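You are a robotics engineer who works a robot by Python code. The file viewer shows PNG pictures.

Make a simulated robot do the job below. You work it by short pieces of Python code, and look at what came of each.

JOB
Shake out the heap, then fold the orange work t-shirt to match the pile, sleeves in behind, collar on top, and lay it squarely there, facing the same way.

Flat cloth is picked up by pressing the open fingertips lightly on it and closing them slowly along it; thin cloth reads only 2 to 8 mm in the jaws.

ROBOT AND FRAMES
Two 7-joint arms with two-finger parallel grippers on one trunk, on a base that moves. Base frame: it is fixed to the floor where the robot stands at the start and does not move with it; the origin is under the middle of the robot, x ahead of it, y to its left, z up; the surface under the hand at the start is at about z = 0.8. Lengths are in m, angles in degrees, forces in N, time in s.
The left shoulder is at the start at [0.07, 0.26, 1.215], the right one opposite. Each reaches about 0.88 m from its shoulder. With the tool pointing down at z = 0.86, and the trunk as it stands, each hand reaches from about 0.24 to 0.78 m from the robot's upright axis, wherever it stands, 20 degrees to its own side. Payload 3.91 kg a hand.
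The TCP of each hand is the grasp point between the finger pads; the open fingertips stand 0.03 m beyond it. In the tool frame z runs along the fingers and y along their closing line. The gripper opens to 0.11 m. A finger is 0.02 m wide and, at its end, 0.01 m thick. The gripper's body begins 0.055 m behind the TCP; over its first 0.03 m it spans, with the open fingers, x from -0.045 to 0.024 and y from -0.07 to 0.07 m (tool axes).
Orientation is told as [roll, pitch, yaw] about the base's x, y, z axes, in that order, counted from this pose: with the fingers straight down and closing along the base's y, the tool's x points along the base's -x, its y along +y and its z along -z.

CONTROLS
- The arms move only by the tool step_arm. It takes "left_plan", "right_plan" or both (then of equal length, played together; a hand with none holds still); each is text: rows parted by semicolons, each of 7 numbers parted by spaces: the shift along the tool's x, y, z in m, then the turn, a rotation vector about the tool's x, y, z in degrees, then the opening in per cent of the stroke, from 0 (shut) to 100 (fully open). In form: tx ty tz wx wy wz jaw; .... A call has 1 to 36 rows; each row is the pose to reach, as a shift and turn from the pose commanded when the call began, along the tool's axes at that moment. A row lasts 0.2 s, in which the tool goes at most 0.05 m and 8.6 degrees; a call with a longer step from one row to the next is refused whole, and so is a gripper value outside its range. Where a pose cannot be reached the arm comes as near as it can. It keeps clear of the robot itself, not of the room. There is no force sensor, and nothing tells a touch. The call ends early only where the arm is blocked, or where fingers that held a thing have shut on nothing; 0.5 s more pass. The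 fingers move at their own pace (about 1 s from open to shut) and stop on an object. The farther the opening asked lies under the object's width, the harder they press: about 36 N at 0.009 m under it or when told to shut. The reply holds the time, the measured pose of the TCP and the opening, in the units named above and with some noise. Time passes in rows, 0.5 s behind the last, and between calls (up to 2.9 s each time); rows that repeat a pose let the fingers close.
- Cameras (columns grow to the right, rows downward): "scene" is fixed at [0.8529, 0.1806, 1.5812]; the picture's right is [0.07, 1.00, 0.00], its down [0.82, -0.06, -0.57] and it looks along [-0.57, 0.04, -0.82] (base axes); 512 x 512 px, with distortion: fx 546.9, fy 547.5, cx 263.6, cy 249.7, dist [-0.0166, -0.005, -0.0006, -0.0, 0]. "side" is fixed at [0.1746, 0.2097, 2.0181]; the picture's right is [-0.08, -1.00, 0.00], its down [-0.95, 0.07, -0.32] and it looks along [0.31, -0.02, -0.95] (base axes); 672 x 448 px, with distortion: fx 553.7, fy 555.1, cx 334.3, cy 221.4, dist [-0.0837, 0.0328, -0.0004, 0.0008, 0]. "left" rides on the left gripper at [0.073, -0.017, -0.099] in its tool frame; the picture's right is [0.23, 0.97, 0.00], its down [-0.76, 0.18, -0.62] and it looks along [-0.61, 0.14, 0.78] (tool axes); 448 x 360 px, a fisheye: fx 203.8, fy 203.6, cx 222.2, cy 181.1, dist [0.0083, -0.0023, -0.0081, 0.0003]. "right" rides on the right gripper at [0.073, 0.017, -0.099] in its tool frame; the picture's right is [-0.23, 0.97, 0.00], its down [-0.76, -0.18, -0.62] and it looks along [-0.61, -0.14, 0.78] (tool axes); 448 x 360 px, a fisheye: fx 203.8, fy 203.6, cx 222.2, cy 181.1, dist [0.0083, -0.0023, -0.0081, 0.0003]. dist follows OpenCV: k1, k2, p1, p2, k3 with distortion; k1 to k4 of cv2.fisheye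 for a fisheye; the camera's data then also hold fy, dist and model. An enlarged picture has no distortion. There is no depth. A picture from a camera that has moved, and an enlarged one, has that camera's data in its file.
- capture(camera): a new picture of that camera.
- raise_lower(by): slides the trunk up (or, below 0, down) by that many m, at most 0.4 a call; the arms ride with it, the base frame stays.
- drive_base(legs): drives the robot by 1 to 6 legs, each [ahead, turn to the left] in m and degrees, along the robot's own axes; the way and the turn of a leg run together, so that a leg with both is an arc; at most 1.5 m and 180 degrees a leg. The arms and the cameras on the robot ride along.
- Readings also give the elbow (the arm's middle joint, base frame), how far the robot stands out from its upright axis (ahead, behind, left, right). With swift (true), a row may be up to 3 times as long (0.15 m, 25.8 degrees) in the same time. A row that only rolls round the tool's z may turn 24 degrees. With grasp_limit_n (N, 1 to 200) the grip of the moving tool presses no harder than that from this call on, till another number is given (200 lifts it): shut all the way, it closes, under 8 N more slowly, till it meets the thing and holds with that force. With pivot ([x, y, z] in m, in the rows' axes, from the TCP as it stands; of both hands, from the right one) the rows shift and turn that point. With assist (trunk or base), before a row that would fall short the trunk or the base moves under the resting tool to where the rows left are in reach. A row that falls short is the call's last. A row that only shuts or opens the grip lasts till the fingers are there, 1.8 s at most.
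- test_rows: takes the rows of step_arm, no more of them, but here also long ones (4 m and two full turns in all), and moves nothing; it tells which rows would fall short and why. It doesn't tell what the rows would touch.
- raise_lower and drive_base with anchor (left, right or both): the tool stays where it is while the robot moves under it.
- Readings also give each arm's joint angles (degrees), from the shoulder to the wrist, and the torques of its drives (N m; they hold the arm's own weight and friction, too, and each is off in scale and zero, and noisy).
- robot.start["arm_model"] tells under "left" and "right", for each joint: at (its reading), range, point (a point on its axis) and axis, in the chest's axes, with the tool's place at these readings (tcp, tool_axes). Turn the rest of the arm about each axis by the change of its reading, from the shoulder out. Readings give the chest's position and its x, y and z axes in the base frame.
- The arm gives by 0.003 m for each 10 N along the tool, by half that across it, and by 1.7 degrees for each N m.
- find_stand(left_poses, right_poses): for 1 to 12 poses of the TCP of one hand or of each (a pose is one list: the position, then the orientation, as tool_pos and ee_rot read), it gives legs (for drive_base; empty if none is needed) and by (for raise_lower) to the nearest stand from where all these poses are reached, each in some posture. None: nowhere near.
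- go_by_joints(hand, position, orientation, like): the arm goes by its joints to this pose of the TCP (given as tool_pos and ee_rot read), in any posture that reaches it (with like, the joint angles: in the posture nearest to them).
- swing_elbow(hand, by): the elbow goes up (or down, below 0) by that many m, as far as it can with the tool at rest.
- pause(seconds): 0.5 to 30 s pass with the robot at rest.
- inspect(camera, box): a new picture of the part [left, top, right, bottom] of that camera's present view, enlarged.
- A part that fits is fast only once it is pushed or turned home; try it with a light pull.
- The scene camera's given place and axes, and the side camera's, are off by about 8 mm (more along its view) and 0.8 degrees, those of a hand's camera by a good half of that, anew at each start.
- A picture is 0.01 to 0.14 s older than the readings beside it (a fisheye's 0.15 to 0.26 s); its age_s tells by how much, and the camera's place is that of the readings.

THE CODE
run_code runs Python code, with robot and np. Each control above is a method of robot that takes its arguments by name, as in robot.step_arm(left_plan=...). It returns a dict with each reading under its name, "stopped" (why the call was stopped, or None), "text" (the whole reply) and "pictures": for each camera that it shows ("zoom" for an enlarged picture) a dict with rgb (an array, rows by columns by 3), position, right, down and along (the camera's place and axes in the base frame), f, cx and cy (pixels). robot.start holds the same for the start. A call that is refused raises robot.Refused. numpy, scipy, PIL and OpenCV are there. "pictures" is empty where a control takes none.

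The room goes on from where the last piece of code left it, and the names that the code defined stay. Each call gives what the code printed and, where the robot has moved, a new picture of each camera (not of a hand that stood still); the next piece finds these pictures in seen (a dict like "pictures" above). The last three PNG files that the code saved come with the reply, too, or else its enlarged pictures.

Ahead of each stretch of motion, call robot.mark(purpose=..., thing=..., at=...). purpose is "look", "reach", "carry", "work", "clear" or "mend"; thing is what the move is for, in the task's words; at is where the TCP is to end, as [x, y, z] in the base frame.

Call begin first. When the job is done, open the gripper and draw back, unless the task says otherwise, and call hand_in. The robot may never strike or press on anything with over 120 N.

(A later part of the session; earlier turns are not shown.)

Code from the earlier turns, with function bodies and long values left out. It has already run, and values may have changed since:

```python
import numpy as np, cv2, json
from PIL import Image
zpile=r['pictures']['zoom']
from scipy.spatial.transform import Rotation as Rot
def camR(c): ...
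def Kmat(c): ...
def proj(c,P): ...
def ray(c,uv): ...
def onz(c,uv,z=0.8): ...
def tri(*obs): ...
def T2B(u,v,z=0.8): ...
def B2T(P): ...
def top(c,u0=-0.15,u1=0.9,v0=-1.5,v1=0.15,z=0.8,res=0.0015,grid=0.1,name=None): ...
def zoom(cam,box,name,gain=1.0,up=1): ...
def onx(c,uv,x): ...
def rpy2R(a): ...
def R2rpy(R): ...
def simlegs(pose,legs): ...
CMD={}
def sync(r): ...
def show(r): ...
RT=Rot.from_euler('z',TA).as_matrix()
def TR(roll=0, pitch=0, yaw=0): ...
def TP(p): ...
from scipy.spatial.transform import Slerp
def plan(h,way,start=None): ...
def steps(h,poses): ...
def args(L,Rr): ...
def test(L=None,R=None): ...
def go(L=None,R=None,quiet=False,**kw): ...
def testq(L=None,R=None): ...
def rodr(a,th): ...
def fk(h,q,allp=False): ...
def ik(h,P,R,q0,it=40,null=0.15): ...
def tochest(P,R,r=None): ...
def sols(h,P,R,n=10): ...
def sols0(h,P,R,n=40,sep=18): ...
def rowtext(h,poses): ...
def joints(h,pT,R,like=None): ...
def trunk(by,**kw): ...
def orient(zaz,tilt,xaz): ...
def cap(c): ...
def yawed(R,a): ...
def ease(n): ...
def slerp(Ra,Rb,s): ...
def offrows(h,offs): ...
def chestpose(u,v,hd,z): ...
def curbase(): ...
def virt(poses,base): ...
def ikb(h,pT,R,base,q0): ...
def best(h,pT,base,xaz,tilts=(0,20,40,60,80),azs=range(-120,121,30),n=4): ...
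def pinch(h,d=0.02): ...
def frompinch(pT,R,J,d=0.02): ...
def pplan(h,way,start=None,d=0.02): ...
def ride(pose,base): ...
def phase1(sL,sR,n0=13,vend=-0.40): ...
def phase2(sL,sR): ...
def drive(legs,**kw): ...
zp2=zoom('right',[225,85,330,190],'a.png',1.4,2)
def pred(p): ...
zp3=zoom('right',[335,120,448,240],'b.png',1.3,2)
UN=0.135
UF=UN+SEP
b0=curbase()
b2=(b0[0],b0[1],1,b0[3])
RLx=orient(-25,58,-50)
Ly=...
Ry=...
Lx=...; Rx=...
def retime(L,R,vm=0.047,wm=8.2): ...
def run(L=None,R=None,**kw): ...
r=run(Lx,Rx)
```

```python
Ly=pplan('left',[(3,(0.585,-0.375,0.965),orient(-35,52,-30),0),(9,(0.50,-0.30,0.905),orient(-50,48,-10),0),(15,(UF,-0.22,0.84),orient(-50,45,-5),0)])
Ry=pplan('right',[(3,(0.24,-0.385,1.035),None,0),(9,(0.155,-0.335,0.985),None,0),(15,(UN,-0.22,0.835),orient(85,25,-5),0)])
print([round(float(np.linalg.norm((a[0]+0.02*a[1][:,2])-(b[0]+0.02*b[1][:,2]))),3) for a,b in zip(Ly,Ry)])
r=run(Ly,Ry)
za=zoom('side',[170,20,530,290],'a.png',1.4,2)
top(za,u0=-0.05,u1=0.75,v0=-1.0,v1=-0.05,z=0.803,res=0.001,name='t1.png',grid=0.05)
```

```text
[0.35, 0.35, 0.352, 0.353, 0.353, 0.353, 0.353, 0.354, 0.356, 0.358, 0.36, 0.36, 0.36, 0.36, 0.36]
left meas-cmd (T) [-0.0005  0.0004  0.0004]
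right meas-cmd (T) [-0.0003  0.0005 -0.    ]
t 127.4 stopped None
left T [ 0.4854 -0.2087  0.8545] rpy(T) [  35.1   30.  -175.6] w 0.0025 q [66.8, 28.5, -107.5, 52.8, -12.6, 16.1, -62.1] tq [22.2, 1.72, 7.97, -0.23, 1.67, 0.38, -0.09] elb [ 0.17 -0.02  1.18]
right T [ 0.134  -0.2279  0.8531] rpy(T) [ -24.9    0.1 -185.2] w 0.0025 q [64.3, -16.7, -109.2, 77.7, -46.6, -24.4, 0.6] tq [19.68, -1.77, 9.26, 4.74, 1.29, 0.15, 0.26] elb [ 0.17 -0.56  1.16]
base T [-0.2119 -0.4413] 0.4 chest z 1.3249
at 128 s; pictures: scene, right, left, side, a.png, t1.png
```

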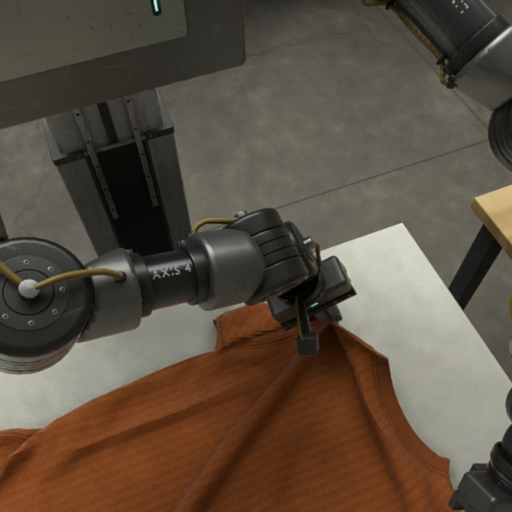

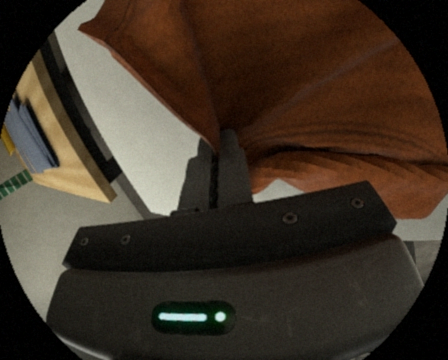

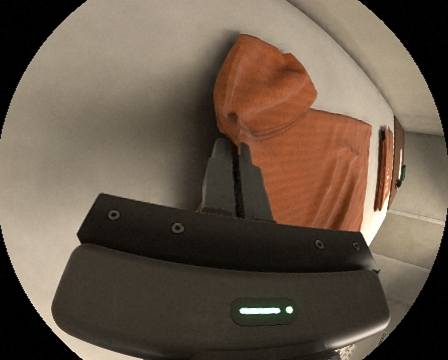

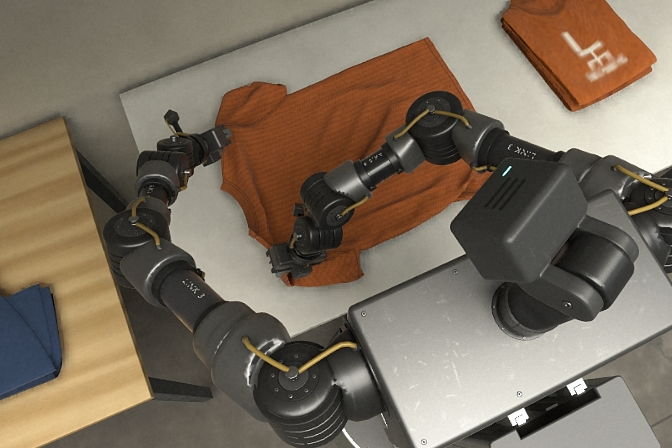

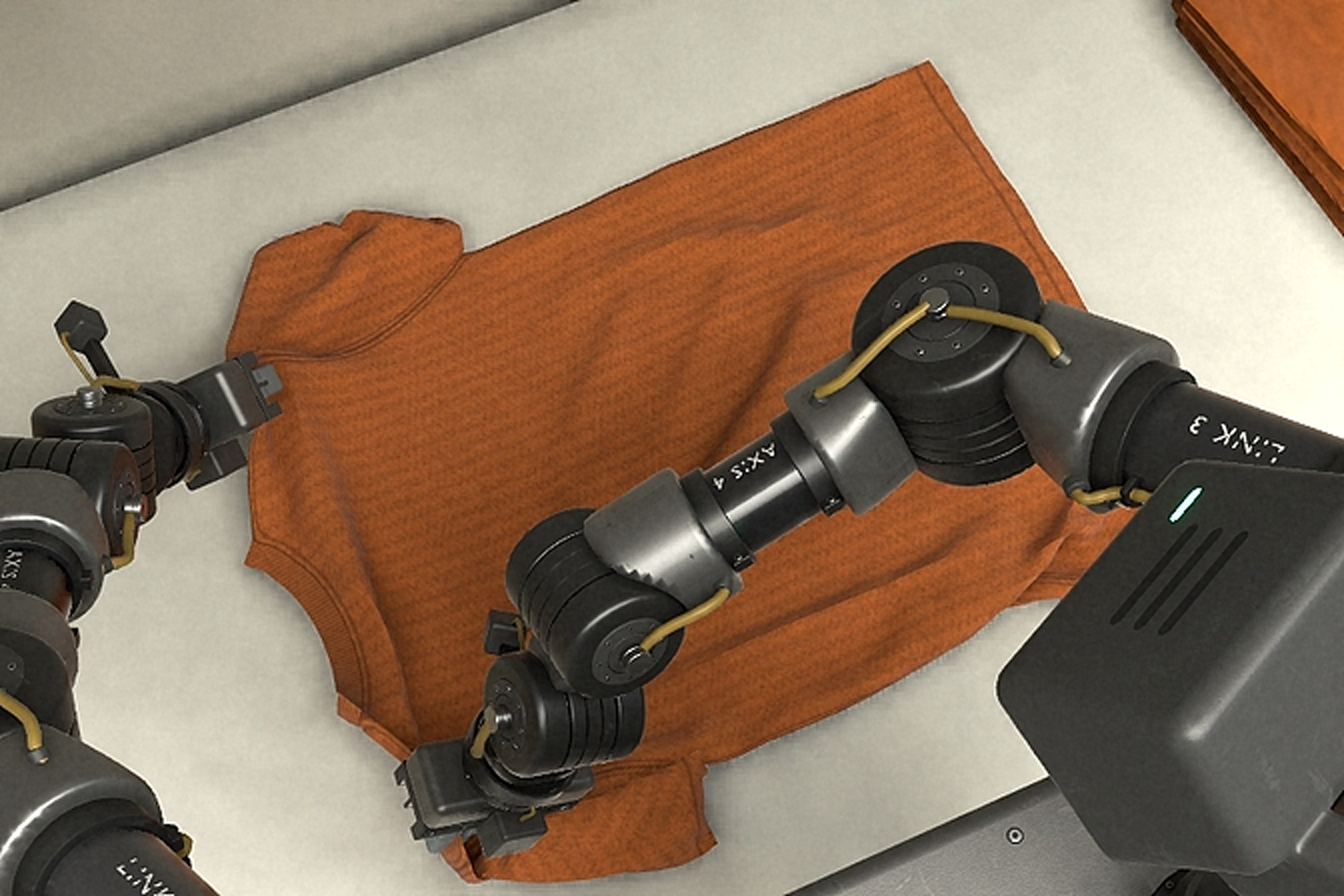

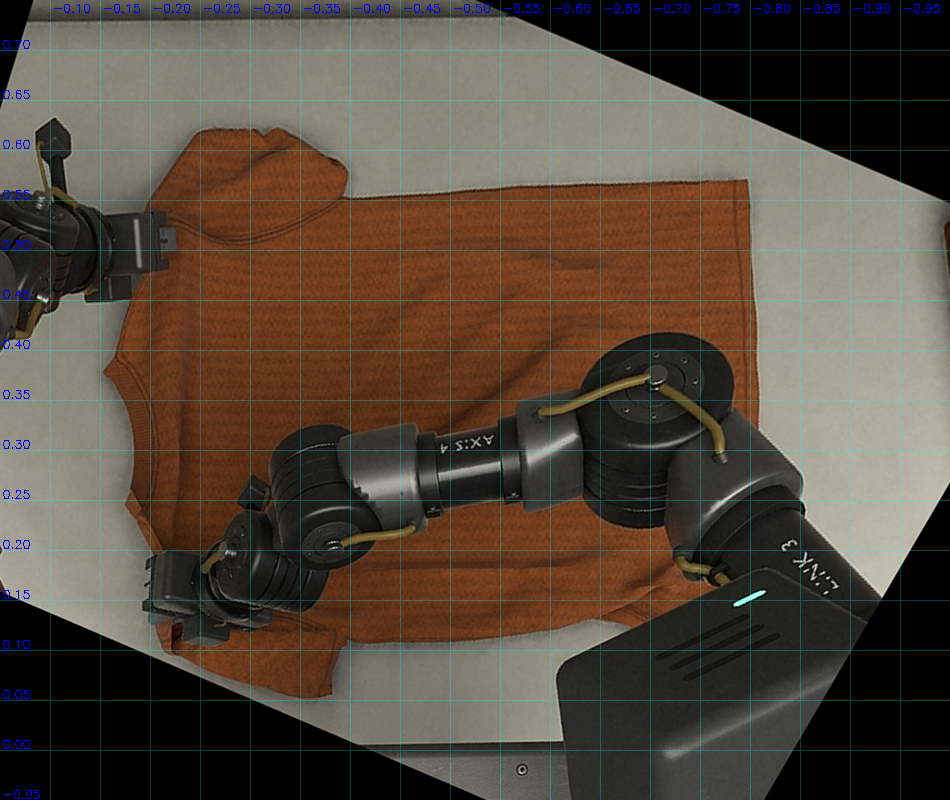

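```python
pl=B2T(CMD['left'][0]); pr=B2T(CMD['right'][0]); zl=RT.T@CMD['left'][1][:,2]
HL=(0.075,-0.33,0.97); HR=(0.125,-0.77,0.97)
RLn,RRn=orient(0,0,80),orient(0,0,-90)
Ls=plan('left',[(2,pl,None,22),(3,pl,None,22),(6,pl-0.05*zl+[0,0.015,-0.008],None,25),(9,pl+[-0.06,0.07,0.11],orient(-50,30,15),30),(22,HL,RLn,40)])
Rs=plan('right',[(2,pr,None,22),(3,pr,None,22),(6,pr+[0,0.022,0.02],None,25),(9,pr+[0,-0.02,0.11],orient(85,15,-15),30),(22,HR,RRn,40)])
robot.mark(purpose='reach',thing='near sleeve and hem corner of the orange work t-shirt',at=TP((0.07,-0.35,0.83)).tolist())
r=run(Ls,Rs)
```

```text
left meas-cmd (T) [-0.001  -0.0014  0.0001]
right meas-cmd (T) [-0.     -0.0005 -0.0003]
t 134.0 stopped None
left T [ 0.074  -0.3314  0.9701] rpy(T) [   0.     0.  -100.1] w 0.0426 q [91.7, 3.1, -118.5, 139.0, -69.2, -19.9, 121.1] tq [16.8, 0.42, 7.55, 1.82, 0.23, 0.24, -0.09] elb [ 0.24 -0.19  1.32]
right T [ 0.125  -0.7705  0.9697] rpy(T) [ 0.  -0.1 90.1] w 0.0423 q [91.6, 54.0, -118.3, 137.5, -70.2, -18.9, 80.4] tq [17.19, 1.69, 6.62, 3.77, -0.13, 0.15, 0.21] elb [ 0.11 -0.99  1.32]
base T [-0.2119 -0.4413] 0.4 chest z 1.3251
at 134 s; pictures: scene, right, left, side
```

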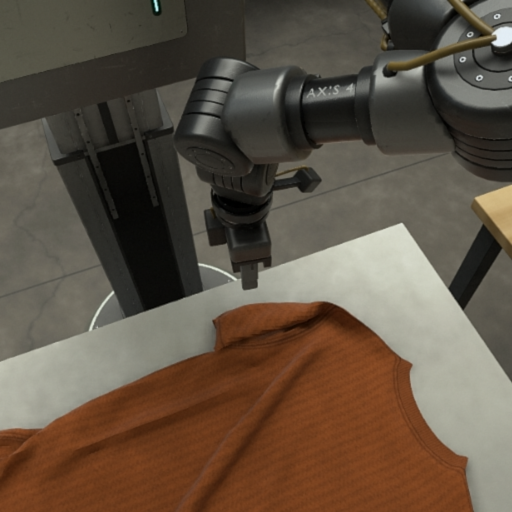

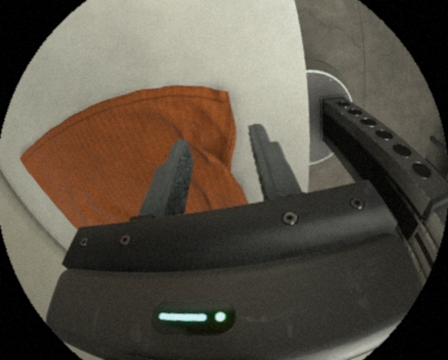

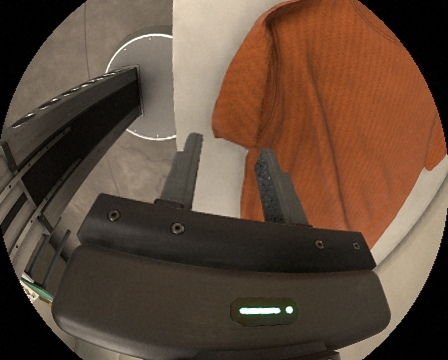

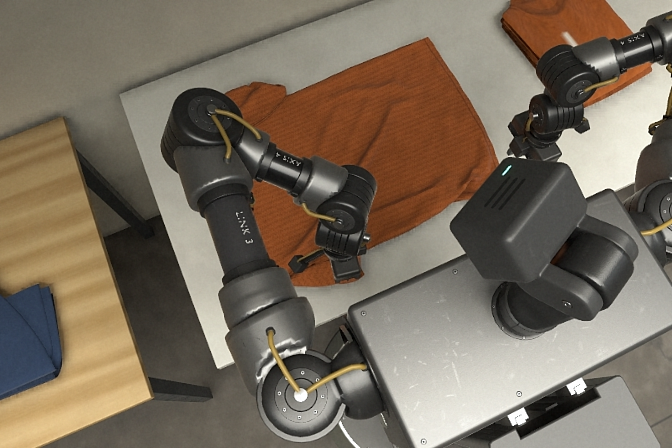

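```python
V=dict(seen)
a=top(V['scene'],u0=-0.05,u1=0.45,v0=-0.9,v1=-0.1,z=0.803,res=0.0008,grid=0.05)
Image.fromarray(np.clip(a*1.4,0,255).astype(np.uint8)).save('t1.png')
zl_=zoom('left',[165,0,345,180],'a.png',1.2,2); zr_=zoom('right',[140,60,320,220],'b.png',1.4,2)
a=top(zl_,u0=-0.03,u1=0.27,v0=-0.5,v1=-0.15,z=0.803,res=0.0005,grid=0.05)
b=top(zr_,u0=-0.03,u1=0.27,v0=-0.9,v1=-0.55,z=0.803,res=0.0005,grid=0.05)
Image.fromarray(np.clip(np.hstack([a,b])*1.3,0,255).astype(np.uint8)).save('t2.png')
```

```text
at 134 s; pictures: a.png, b.png, t2.png
```

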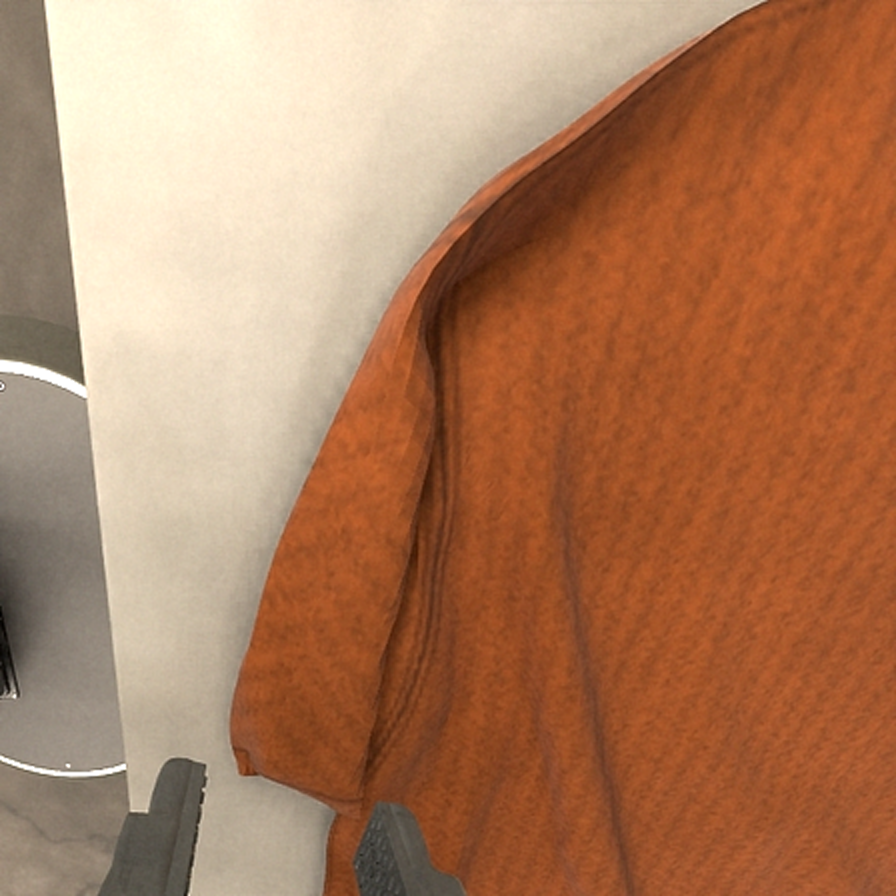

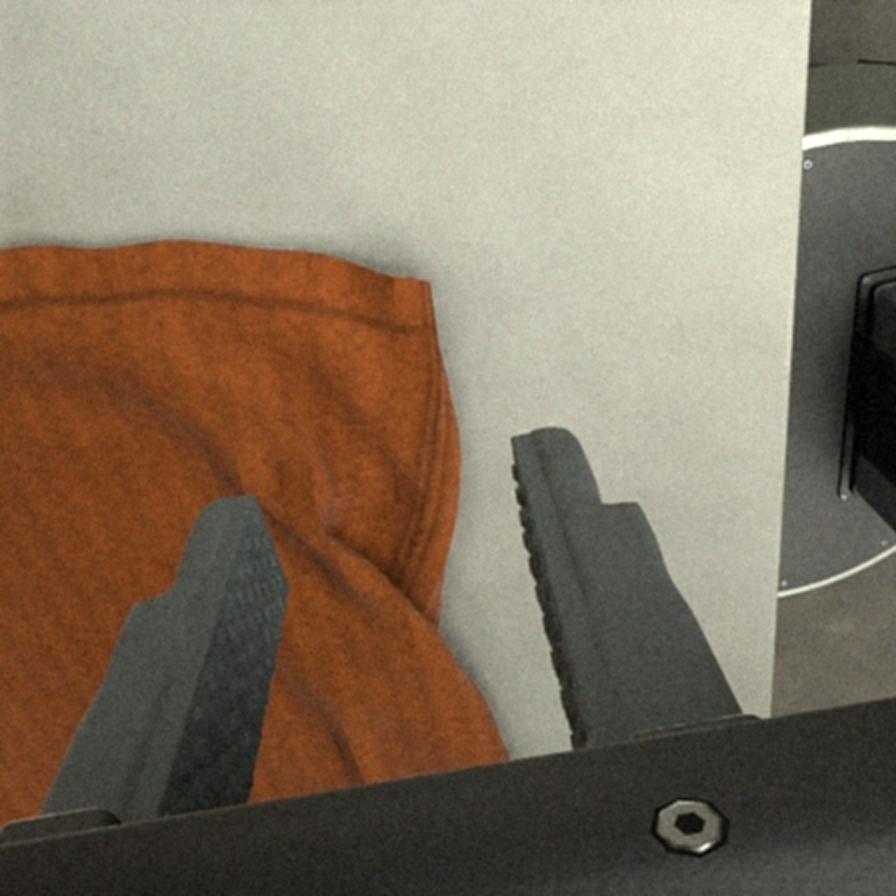

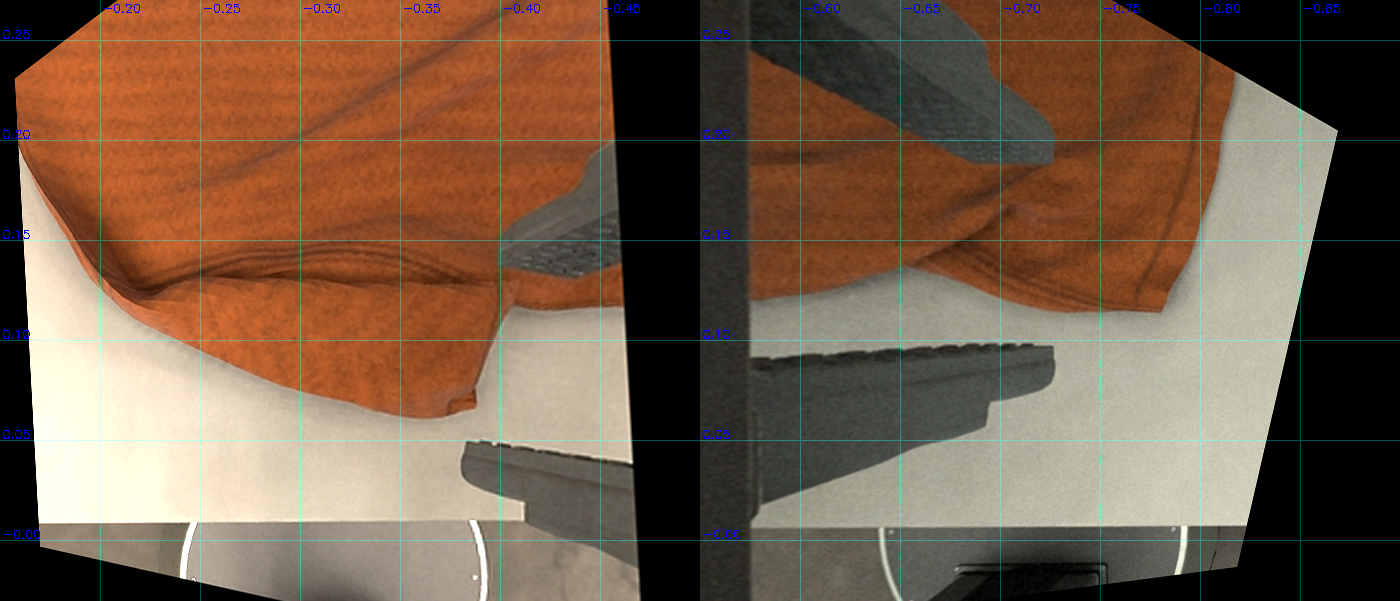

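View /workdir/runs/start0/t1.png

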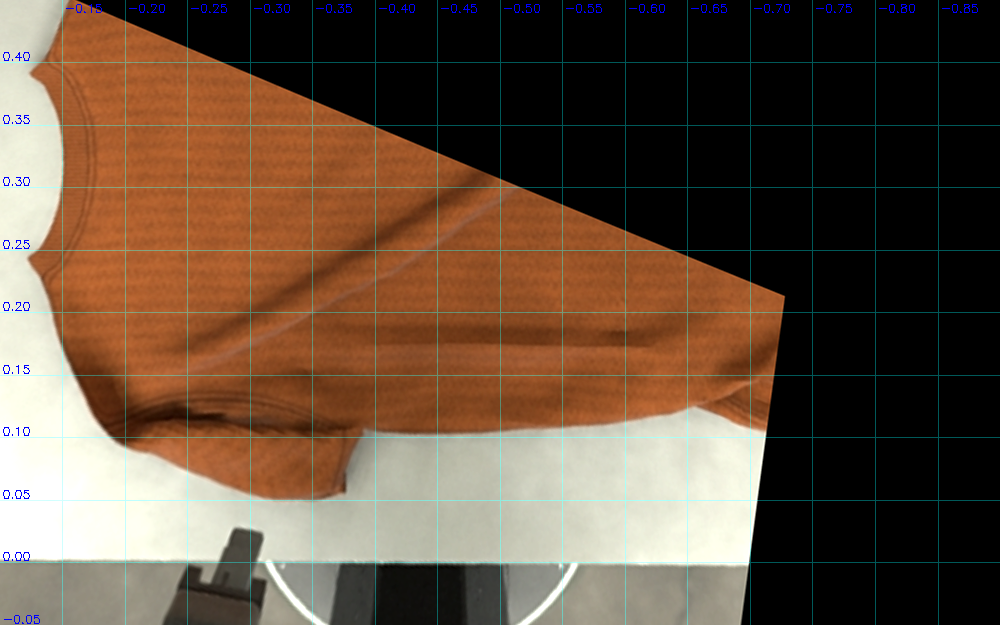

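```python
for nm,a,b in [('near-right top',(610,205),(649/2,703/2)),('chair top',(293,118),(275/2,465/2)),('seat end',(416,152),(428/2,552/2))]:
    p,e=tri((zpile,a),(zp2,b)); print(nm,B2T(p),e)
print(B2T(tri((zp3,(853/2,468/2)),(zp2,(649/2,703/2)))[0]),B2T(tri((zp3,(675/2,431/2)),(zp2,(275/2,465/2)))[0]))
a=top(zp2,u0=0.15,u1=0.65,v0=-1.38,v1=-0.92,z=0.845,res=0.0008,grid=0.05)
b=top(zp3,u0=0.15,u1=0.65,v0=-1.38,v1=-0.92,z=0.845,res=0.0008,grid=0.05)
Image.fromarray(np.hstack([a,b])).save('t1.png')
print('hem corner',[B2T(x) for x in onz(zr_,(430/2,282/2),0.803)], B2T(onz(V['side'],(428,38),0.803)))
```

```text
near-right top [ 0.2718 -1.325   0.81  ] [0.00027325418420455825, 0.00027325418420490937]
chair top [ 0.4382 -1.1326  0.8183] [0.002391187777446993, 0.0023911877774467566]
seat end [ 0.3819 -1.2223  0.7968] [0.002101037433870986, 0.0021010374338712966]
[ 0.2667 -1.3067  0.8386] [ 0.4289 -1.1234  0.8417]
hem corner [array([ 0.1135, -0.78  ,  0.803 ])] [[ 0.5663 -0.7956  0.803 ]]
at 134 s; pictures: t1.png
```

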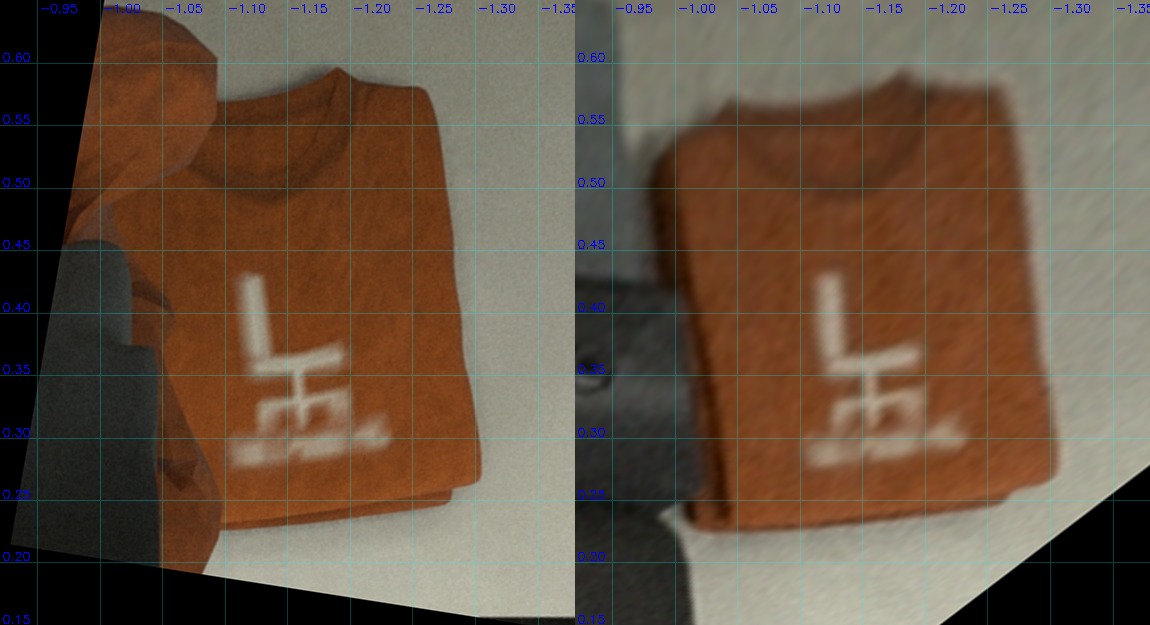

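```python
GL=np.array([0.094,-0.278,0.830]); GR=np.array([0.125,-0.752,0.830])
RLn=orient(0,0,75)
Ls=plan('left',[(3,GL+[0,0,0.04],RLn,42),(6,GL,RLn,42)]); Rs=plan('right',[(3,GR+[0,0,0.04],RRn,40),(6,GR,RRn,40)])
r=run(Ls,Rs)
zl_=zoom('left',[165,60,315,210],'a.png',1.3,2); zr_=zoom('right',[140,60,290,210],'b.png',1.8,2)
```

```text
left meas-cmd (T) [-0.0016 -0.002   0.0031]
right meas-cmd (T) [-0.0009 -0.0014  0.0029]
t 136.1 stopped None
left T [ 0.0924 -0.28    0.8331] rpy(T) [   0.5    0.  -104.9] w 0.0455 q [73.1, 16.8, -126.6, 119.9, -59.9, -34.5, 83.6] tq [13.77, -0.4, 5.83, 2.08, 0.27, 0.15, -0.09] elb [ 0.2  -0.09  1.2 ]
right T [ 0.1241 -0.7534  0.8329] rpy(T) [-0.4  0.  90.1] w 0.0423 q [70.7, 47.4, -120.1, 118.4, -54.3, -31.8, 64.8] tq [14.4, 3.96, 4.54, 3.43, 0.33, 0.17, 0.2] elb [ 0.12 -0.96  1.22]
base T [-0.2119 -0.4413] 0.4 chest z 1.3256
at 136 s; pictures: scene, right, left, side, a.png, b.png
```

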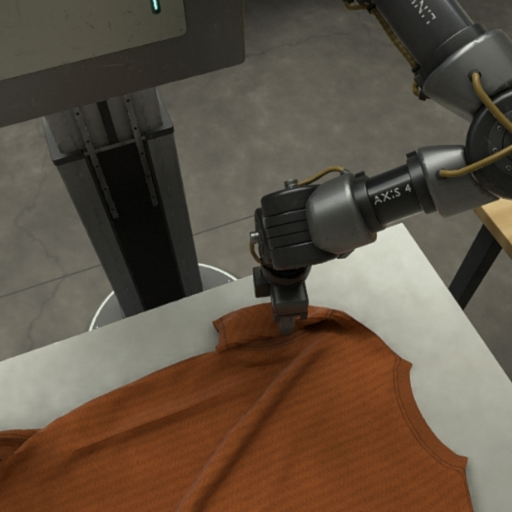

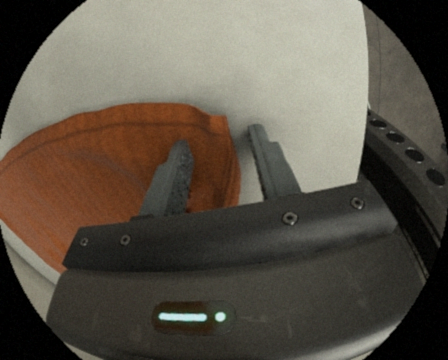

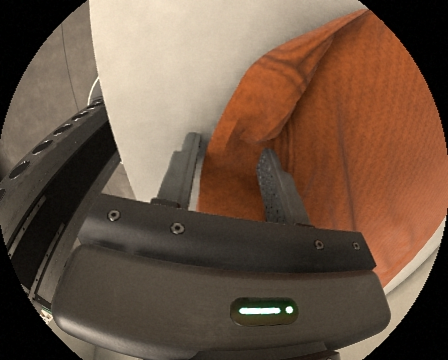

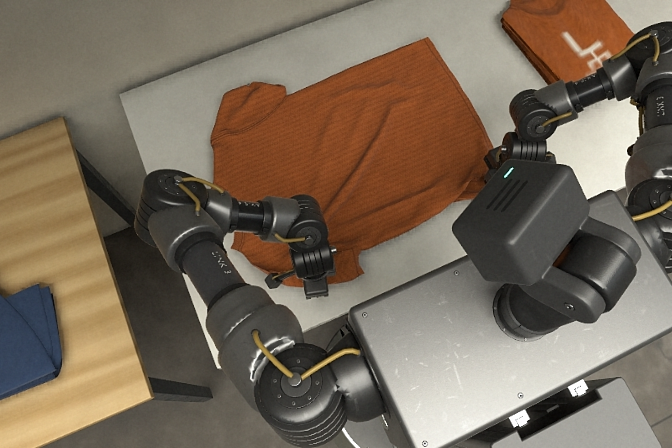

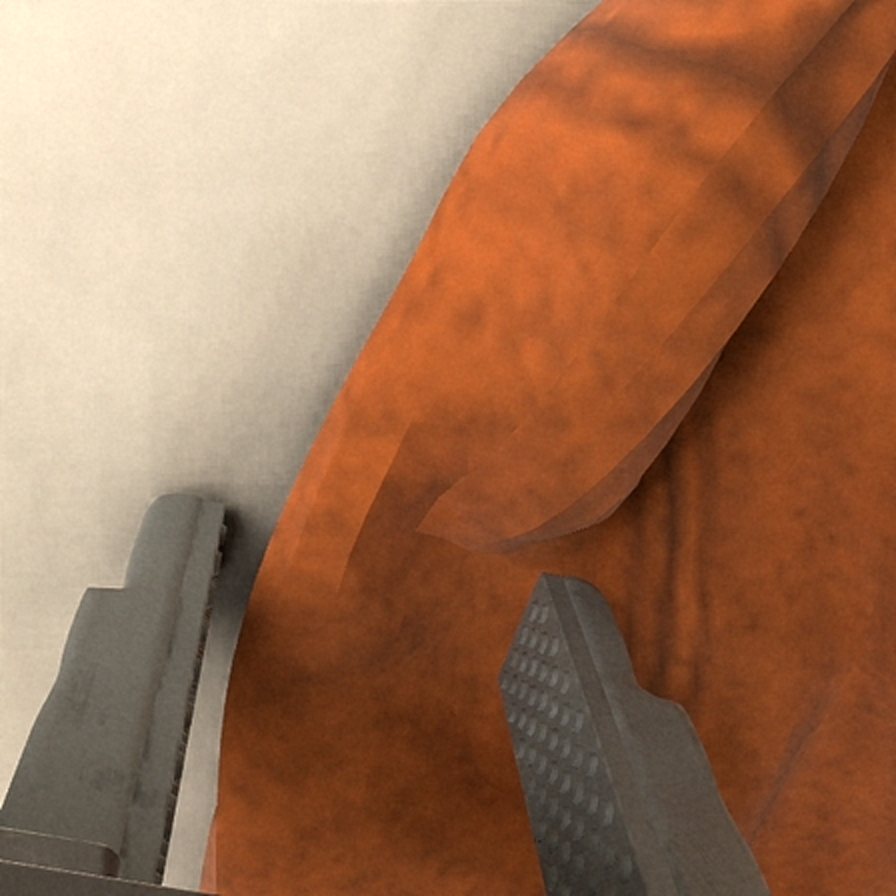

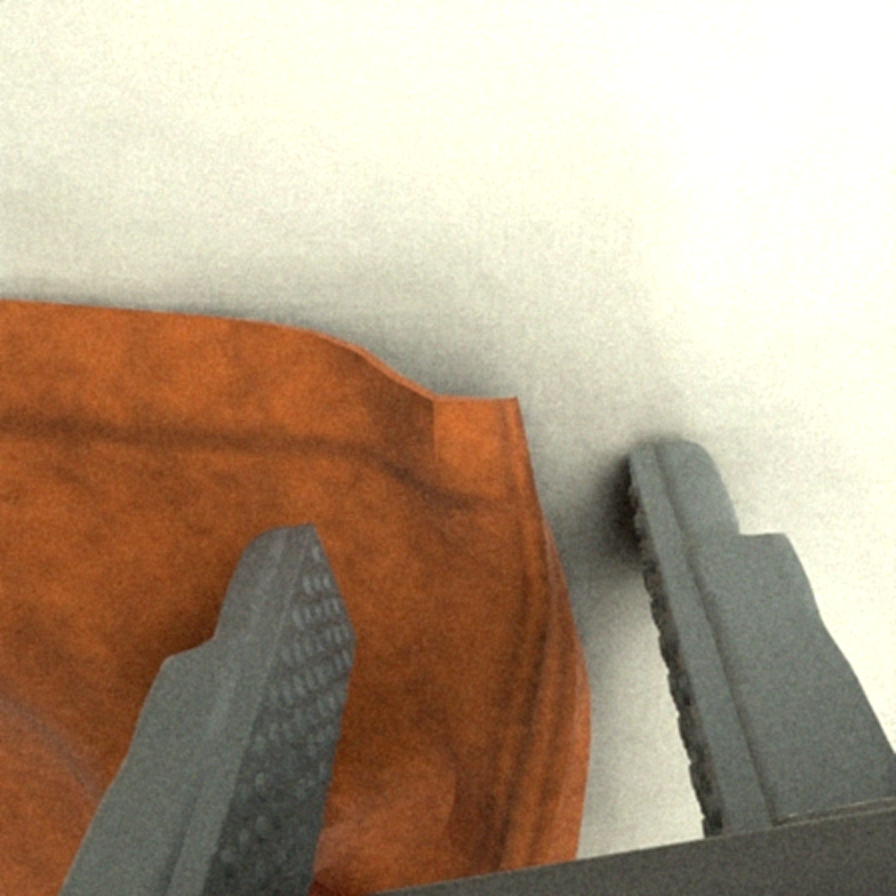

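```python
Ls=plan('left',[(7,GL+[0,0,0.0005],None,0),(9,GL+[0,0,0.0005],None,0)]); Rs=plan('right',[(7,GR+[0,0,0.0005],None,0),(9,GR+[0,0,0.0005],None,0)])
Ls+=plan('left',[(4,GL+[-0.006,0.003,0.025],None,0)],start=Ls[-1]); Rs+=plan('right',[(4,GR+[-0.010,-0.018,0.025],None,0)],start=Rs[-1])
robot.mark(purpose='work',thing='near side and sleeve of the orange work t-shirt (fold in)',at=TP((0.27,-0.28,0.85)).tolist())
r=run(Ls,Rs)
zl_=zoom('left',[145,40,335,210],'a.png',1.3,2); zr_=zoom('right',[120,40,310,210],'b.png',1.8,2)
```

```text
left meas-cmd (T) [-0.0009  0.0002 -0.0005]
right meas-cmd (T) [0.0008 0.001  0.0006]
t 146.4 stopped None
left T [ 0.0871 -0.2748  0.8545] rpy(T) [  -0.2    0.  -104.8] w 0.0035 q [75.6, 17.1, -126.1, 124.5, -62.6, -33.4, 88.2] tq [16.41, -0.21, 6.71, 3.83, 0.12, 0.27, -0.08] elb [ 0.21 -0.09  1.22]
right T [ 0.1158 -0.769   0.8556] rpy(T) [ 0.1 -0.2 90.3] w 0.0028 q [74.4, 51.1, -121.6, 122.9, -55.6, -30.6, 65.2] tq [16.26, 4.13, 5.68, 4.47, 0.05, 0.17, 0.23] elb [ 0.11 -0.98  1.24]
base T [-0.2119 -0.4413] 0.4 chest z 1.325
at 146 s; pictures: scene, right, left, side, a.png, b.png
```

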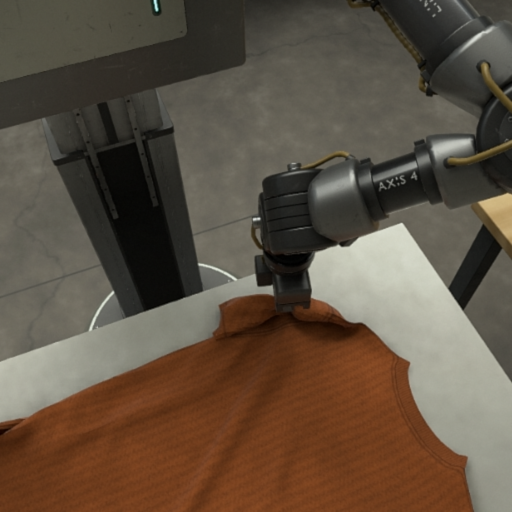

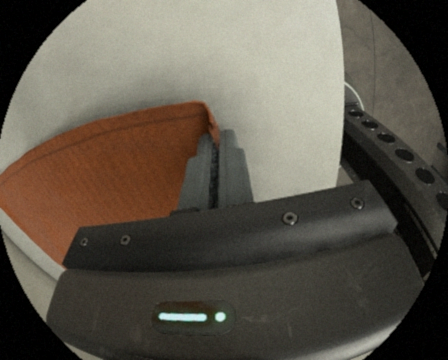

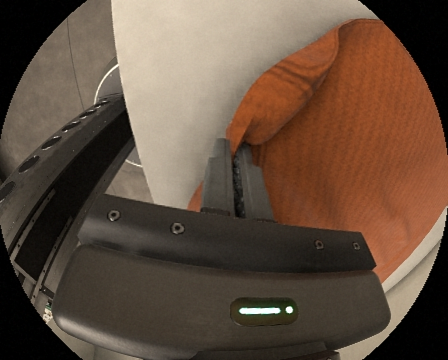

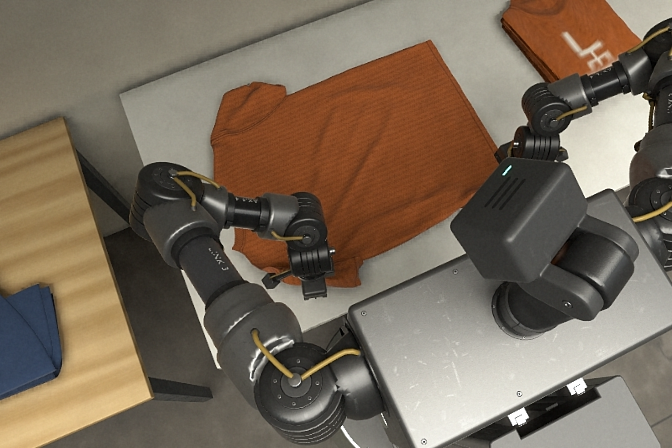

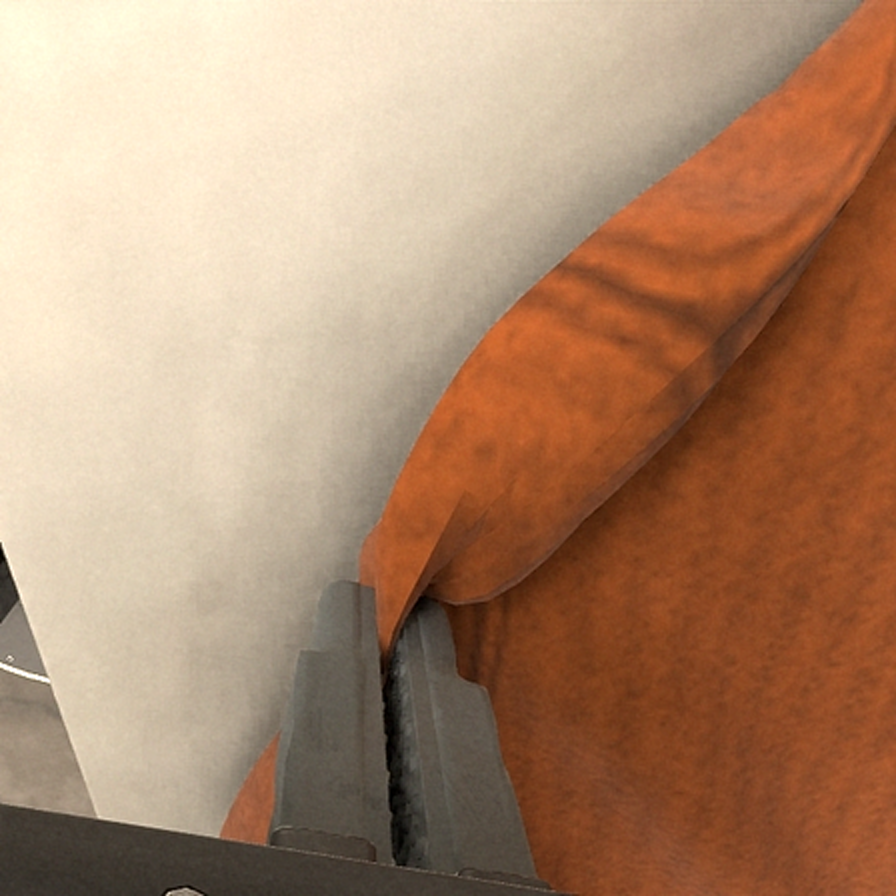

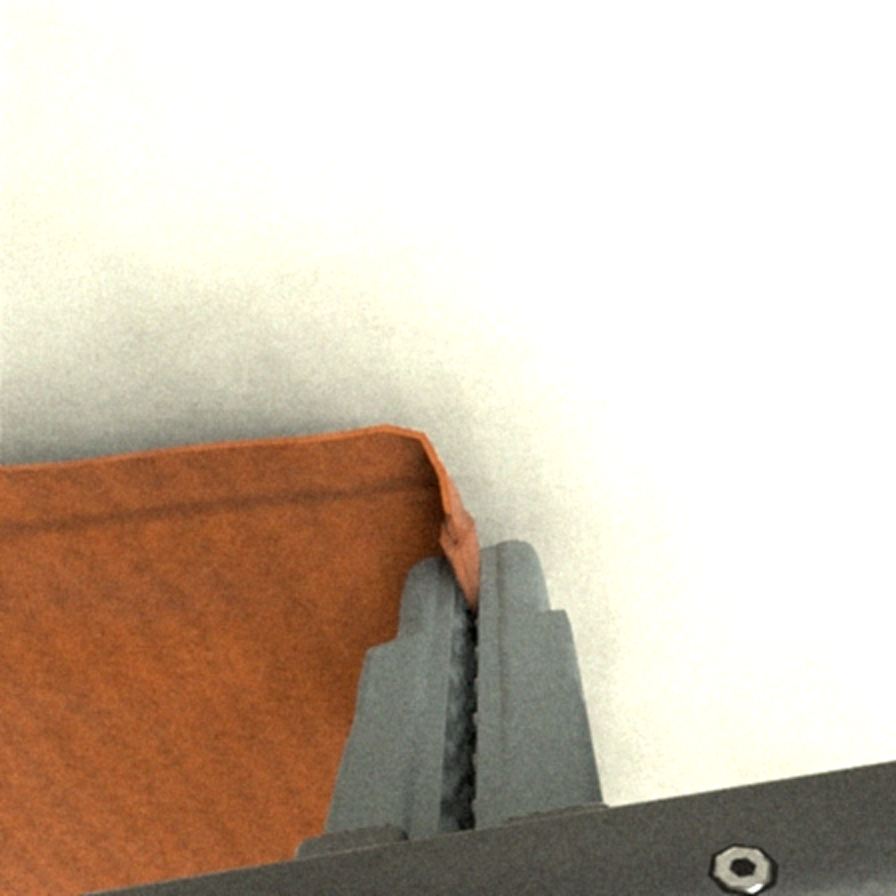

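```python
def survey(n1='t1.png',box=[170,20,530,290],z=0.803,gain=1.4,u0=-0.02,u1=0.70,v0=-0.9,v1=-0.05,res=0.001,sceneToo=True):
    zs=zoom('side',box,'tmp.png'); import os; os.remove('tmp.png')
    a=top(zs,u0=u0,u1=u1,v0=v0,v1=v1,z=z,res=res,grid=0.05)
    if sceneToo:
        b=top(cap('scene')[0],u0=u0,u1=u1,v0=v0,v1=v1,z=z,res=res,grid=0.05); a=np.hstack([a,b])
    Image.fromarray(np.clip(a*gain,0,255).astype(np.uint8)).save(n1); return zs
zs=survey()
```

```text
at 146 s; pictures: t1.png
```

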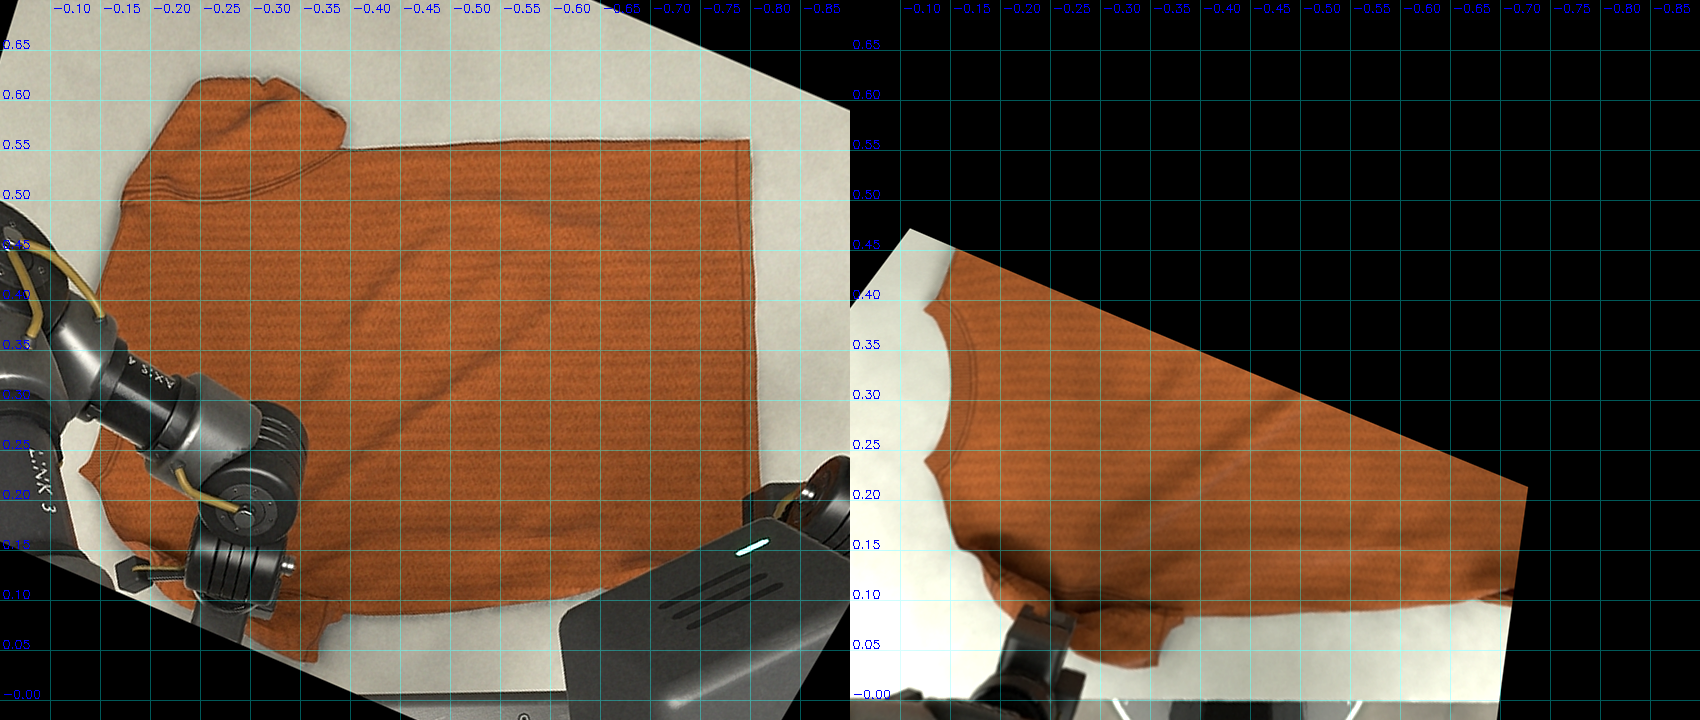

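```python
RLe,RRe=orient(180,35,85),orient(180,35,-90)
Ls=pplan('left',[(3,(0.125,-0.275,0.868),orient(180,5,77),0),(6,(0.185,-0.275,0.888),orient(180,15,80),0),(9,(0.24,-0.275,0.86),orient(180,27,83),0),(12,(0.274,-0.275,0.825),RLe,0)],d=0.03)
Rs=pplan('right',[(3,(0.145,-0.772,0.858),orient(180,5,-90),0),(6,(0.195,-0.772,0.875),orient(180,15,-90),0),(9,(0.242,-0.772,0.852),orient(180,27,-90),0),(12,(0.270,-0.772,0.82),RRe,0)],d=0.03)
r=run(Ls,Rs)
zs=survey()
```

```text
NOT RUN: left hand would fall short: row 12 (row 12: joint 3 at its end (1 is at the shoulder); short by 0.003 m and 1.0 degrees; another posture of the arm reaches the last pose; with assist the robot looks for a place from which the rows are in reach)
at 146 s; pictures: scene, side, t1.png
```

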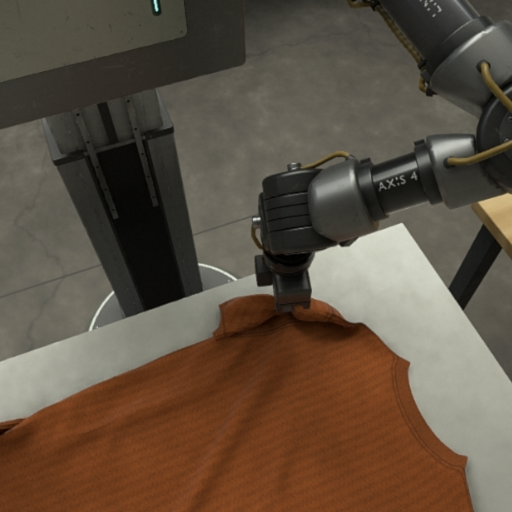

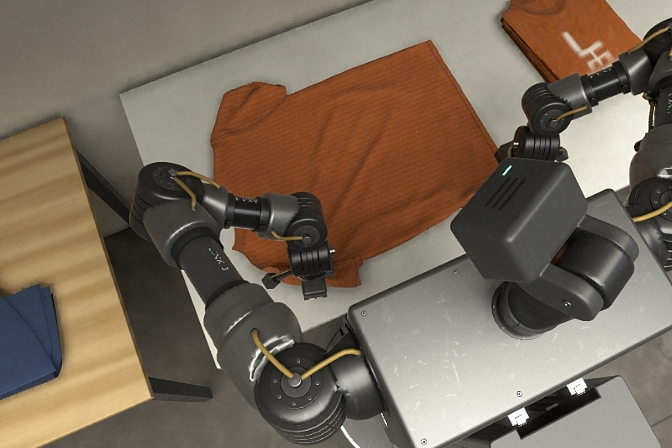

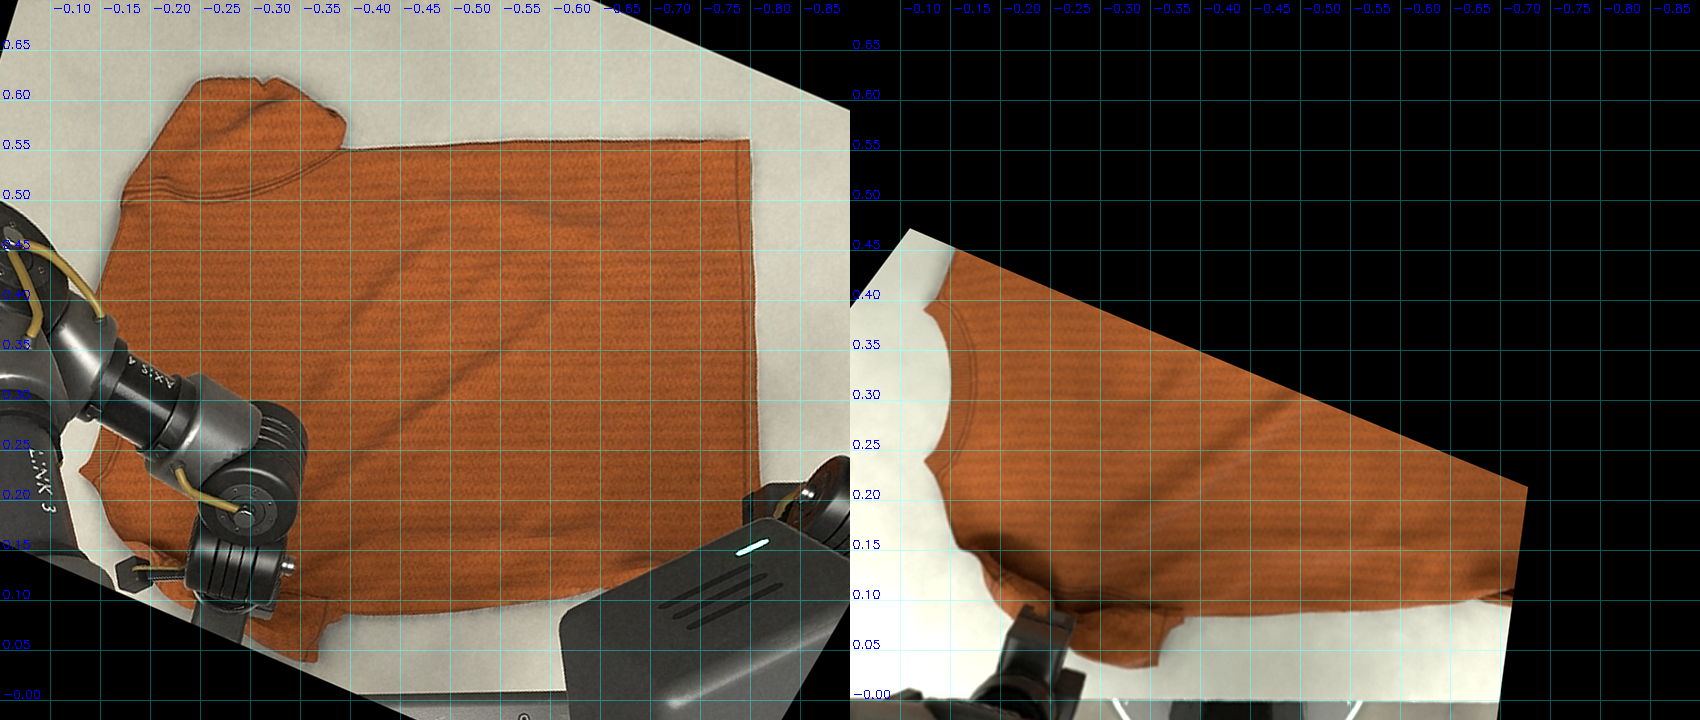

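```python
RLe,RRe=orient(205,26,85),orient(165,25,-90)
Ls=pplan('left',[(t,p,slerp(CMD['left'][1],RLe,s),0) for t,p,s in [(3,(0.125,-0.275,0.868),.15),(6,(0.185,-0.275,0.888),.45),(9,(0.24,-0.275,0.86),.8),(12,(0.274,-0.275,0.825),1)]],d=0.03)
Rs=pplan('right',[(t,p,slerp(CMD['right'][1],RRe,s),0) for t,p,s in [(3,(0.145,-0.772,0.858),.15),(6,(0.195,-0.772,0.875),.45),(9,(0.242,-0.772,0.852),.8),(12,(0.270,-0.772,0.82),1)]],d=0.03)
ex=lambda P:[[P[-1][0]+RT@np.array([0.04,0,0.01]),P[-1][1],0]]
print(testq(Ls+ex(Ls),Rs+ex(Rs)))
r=run(Ls,Rs)
if r: zs=survey()
```

```text
every row is in reach
left meas-cmd (T) [-0.001  -0.      0.0003]
right meas-cmd (T) [0.     0.001  0.0004]
t 149.4 stopped None
left T [ 0.2849 -0.2695  0.8523] rpy(T) [-22.7 -12.8 -92.4] w 0.0032 q [78.5, 13.9, -121.9, 64.5, -58.9, 29.2, 48.0] tq [23.08, 0.5, 7.44, -0.35, 0.03, 0.49, 0.02] elb [ 0.22 -0.11  1.24]
right T [ 0.2823 -0.7743  0.8476] rpy(T) [24.1 -6.3 88.5] w 0.0028 q [77.3, 27.8, -121.5, 60.7, -67.4, 26.8, 34.6] tq [26.32, 3.04, 6.25, 1.68, -0.66, 0.43, 0.27] elb [ 0.2  -0.85  1.23]
base T [-0.2119 -0.4413] 0.4 chest z 1.3254
at 149 s; pictures: scene, right, left, side, t1.png
```

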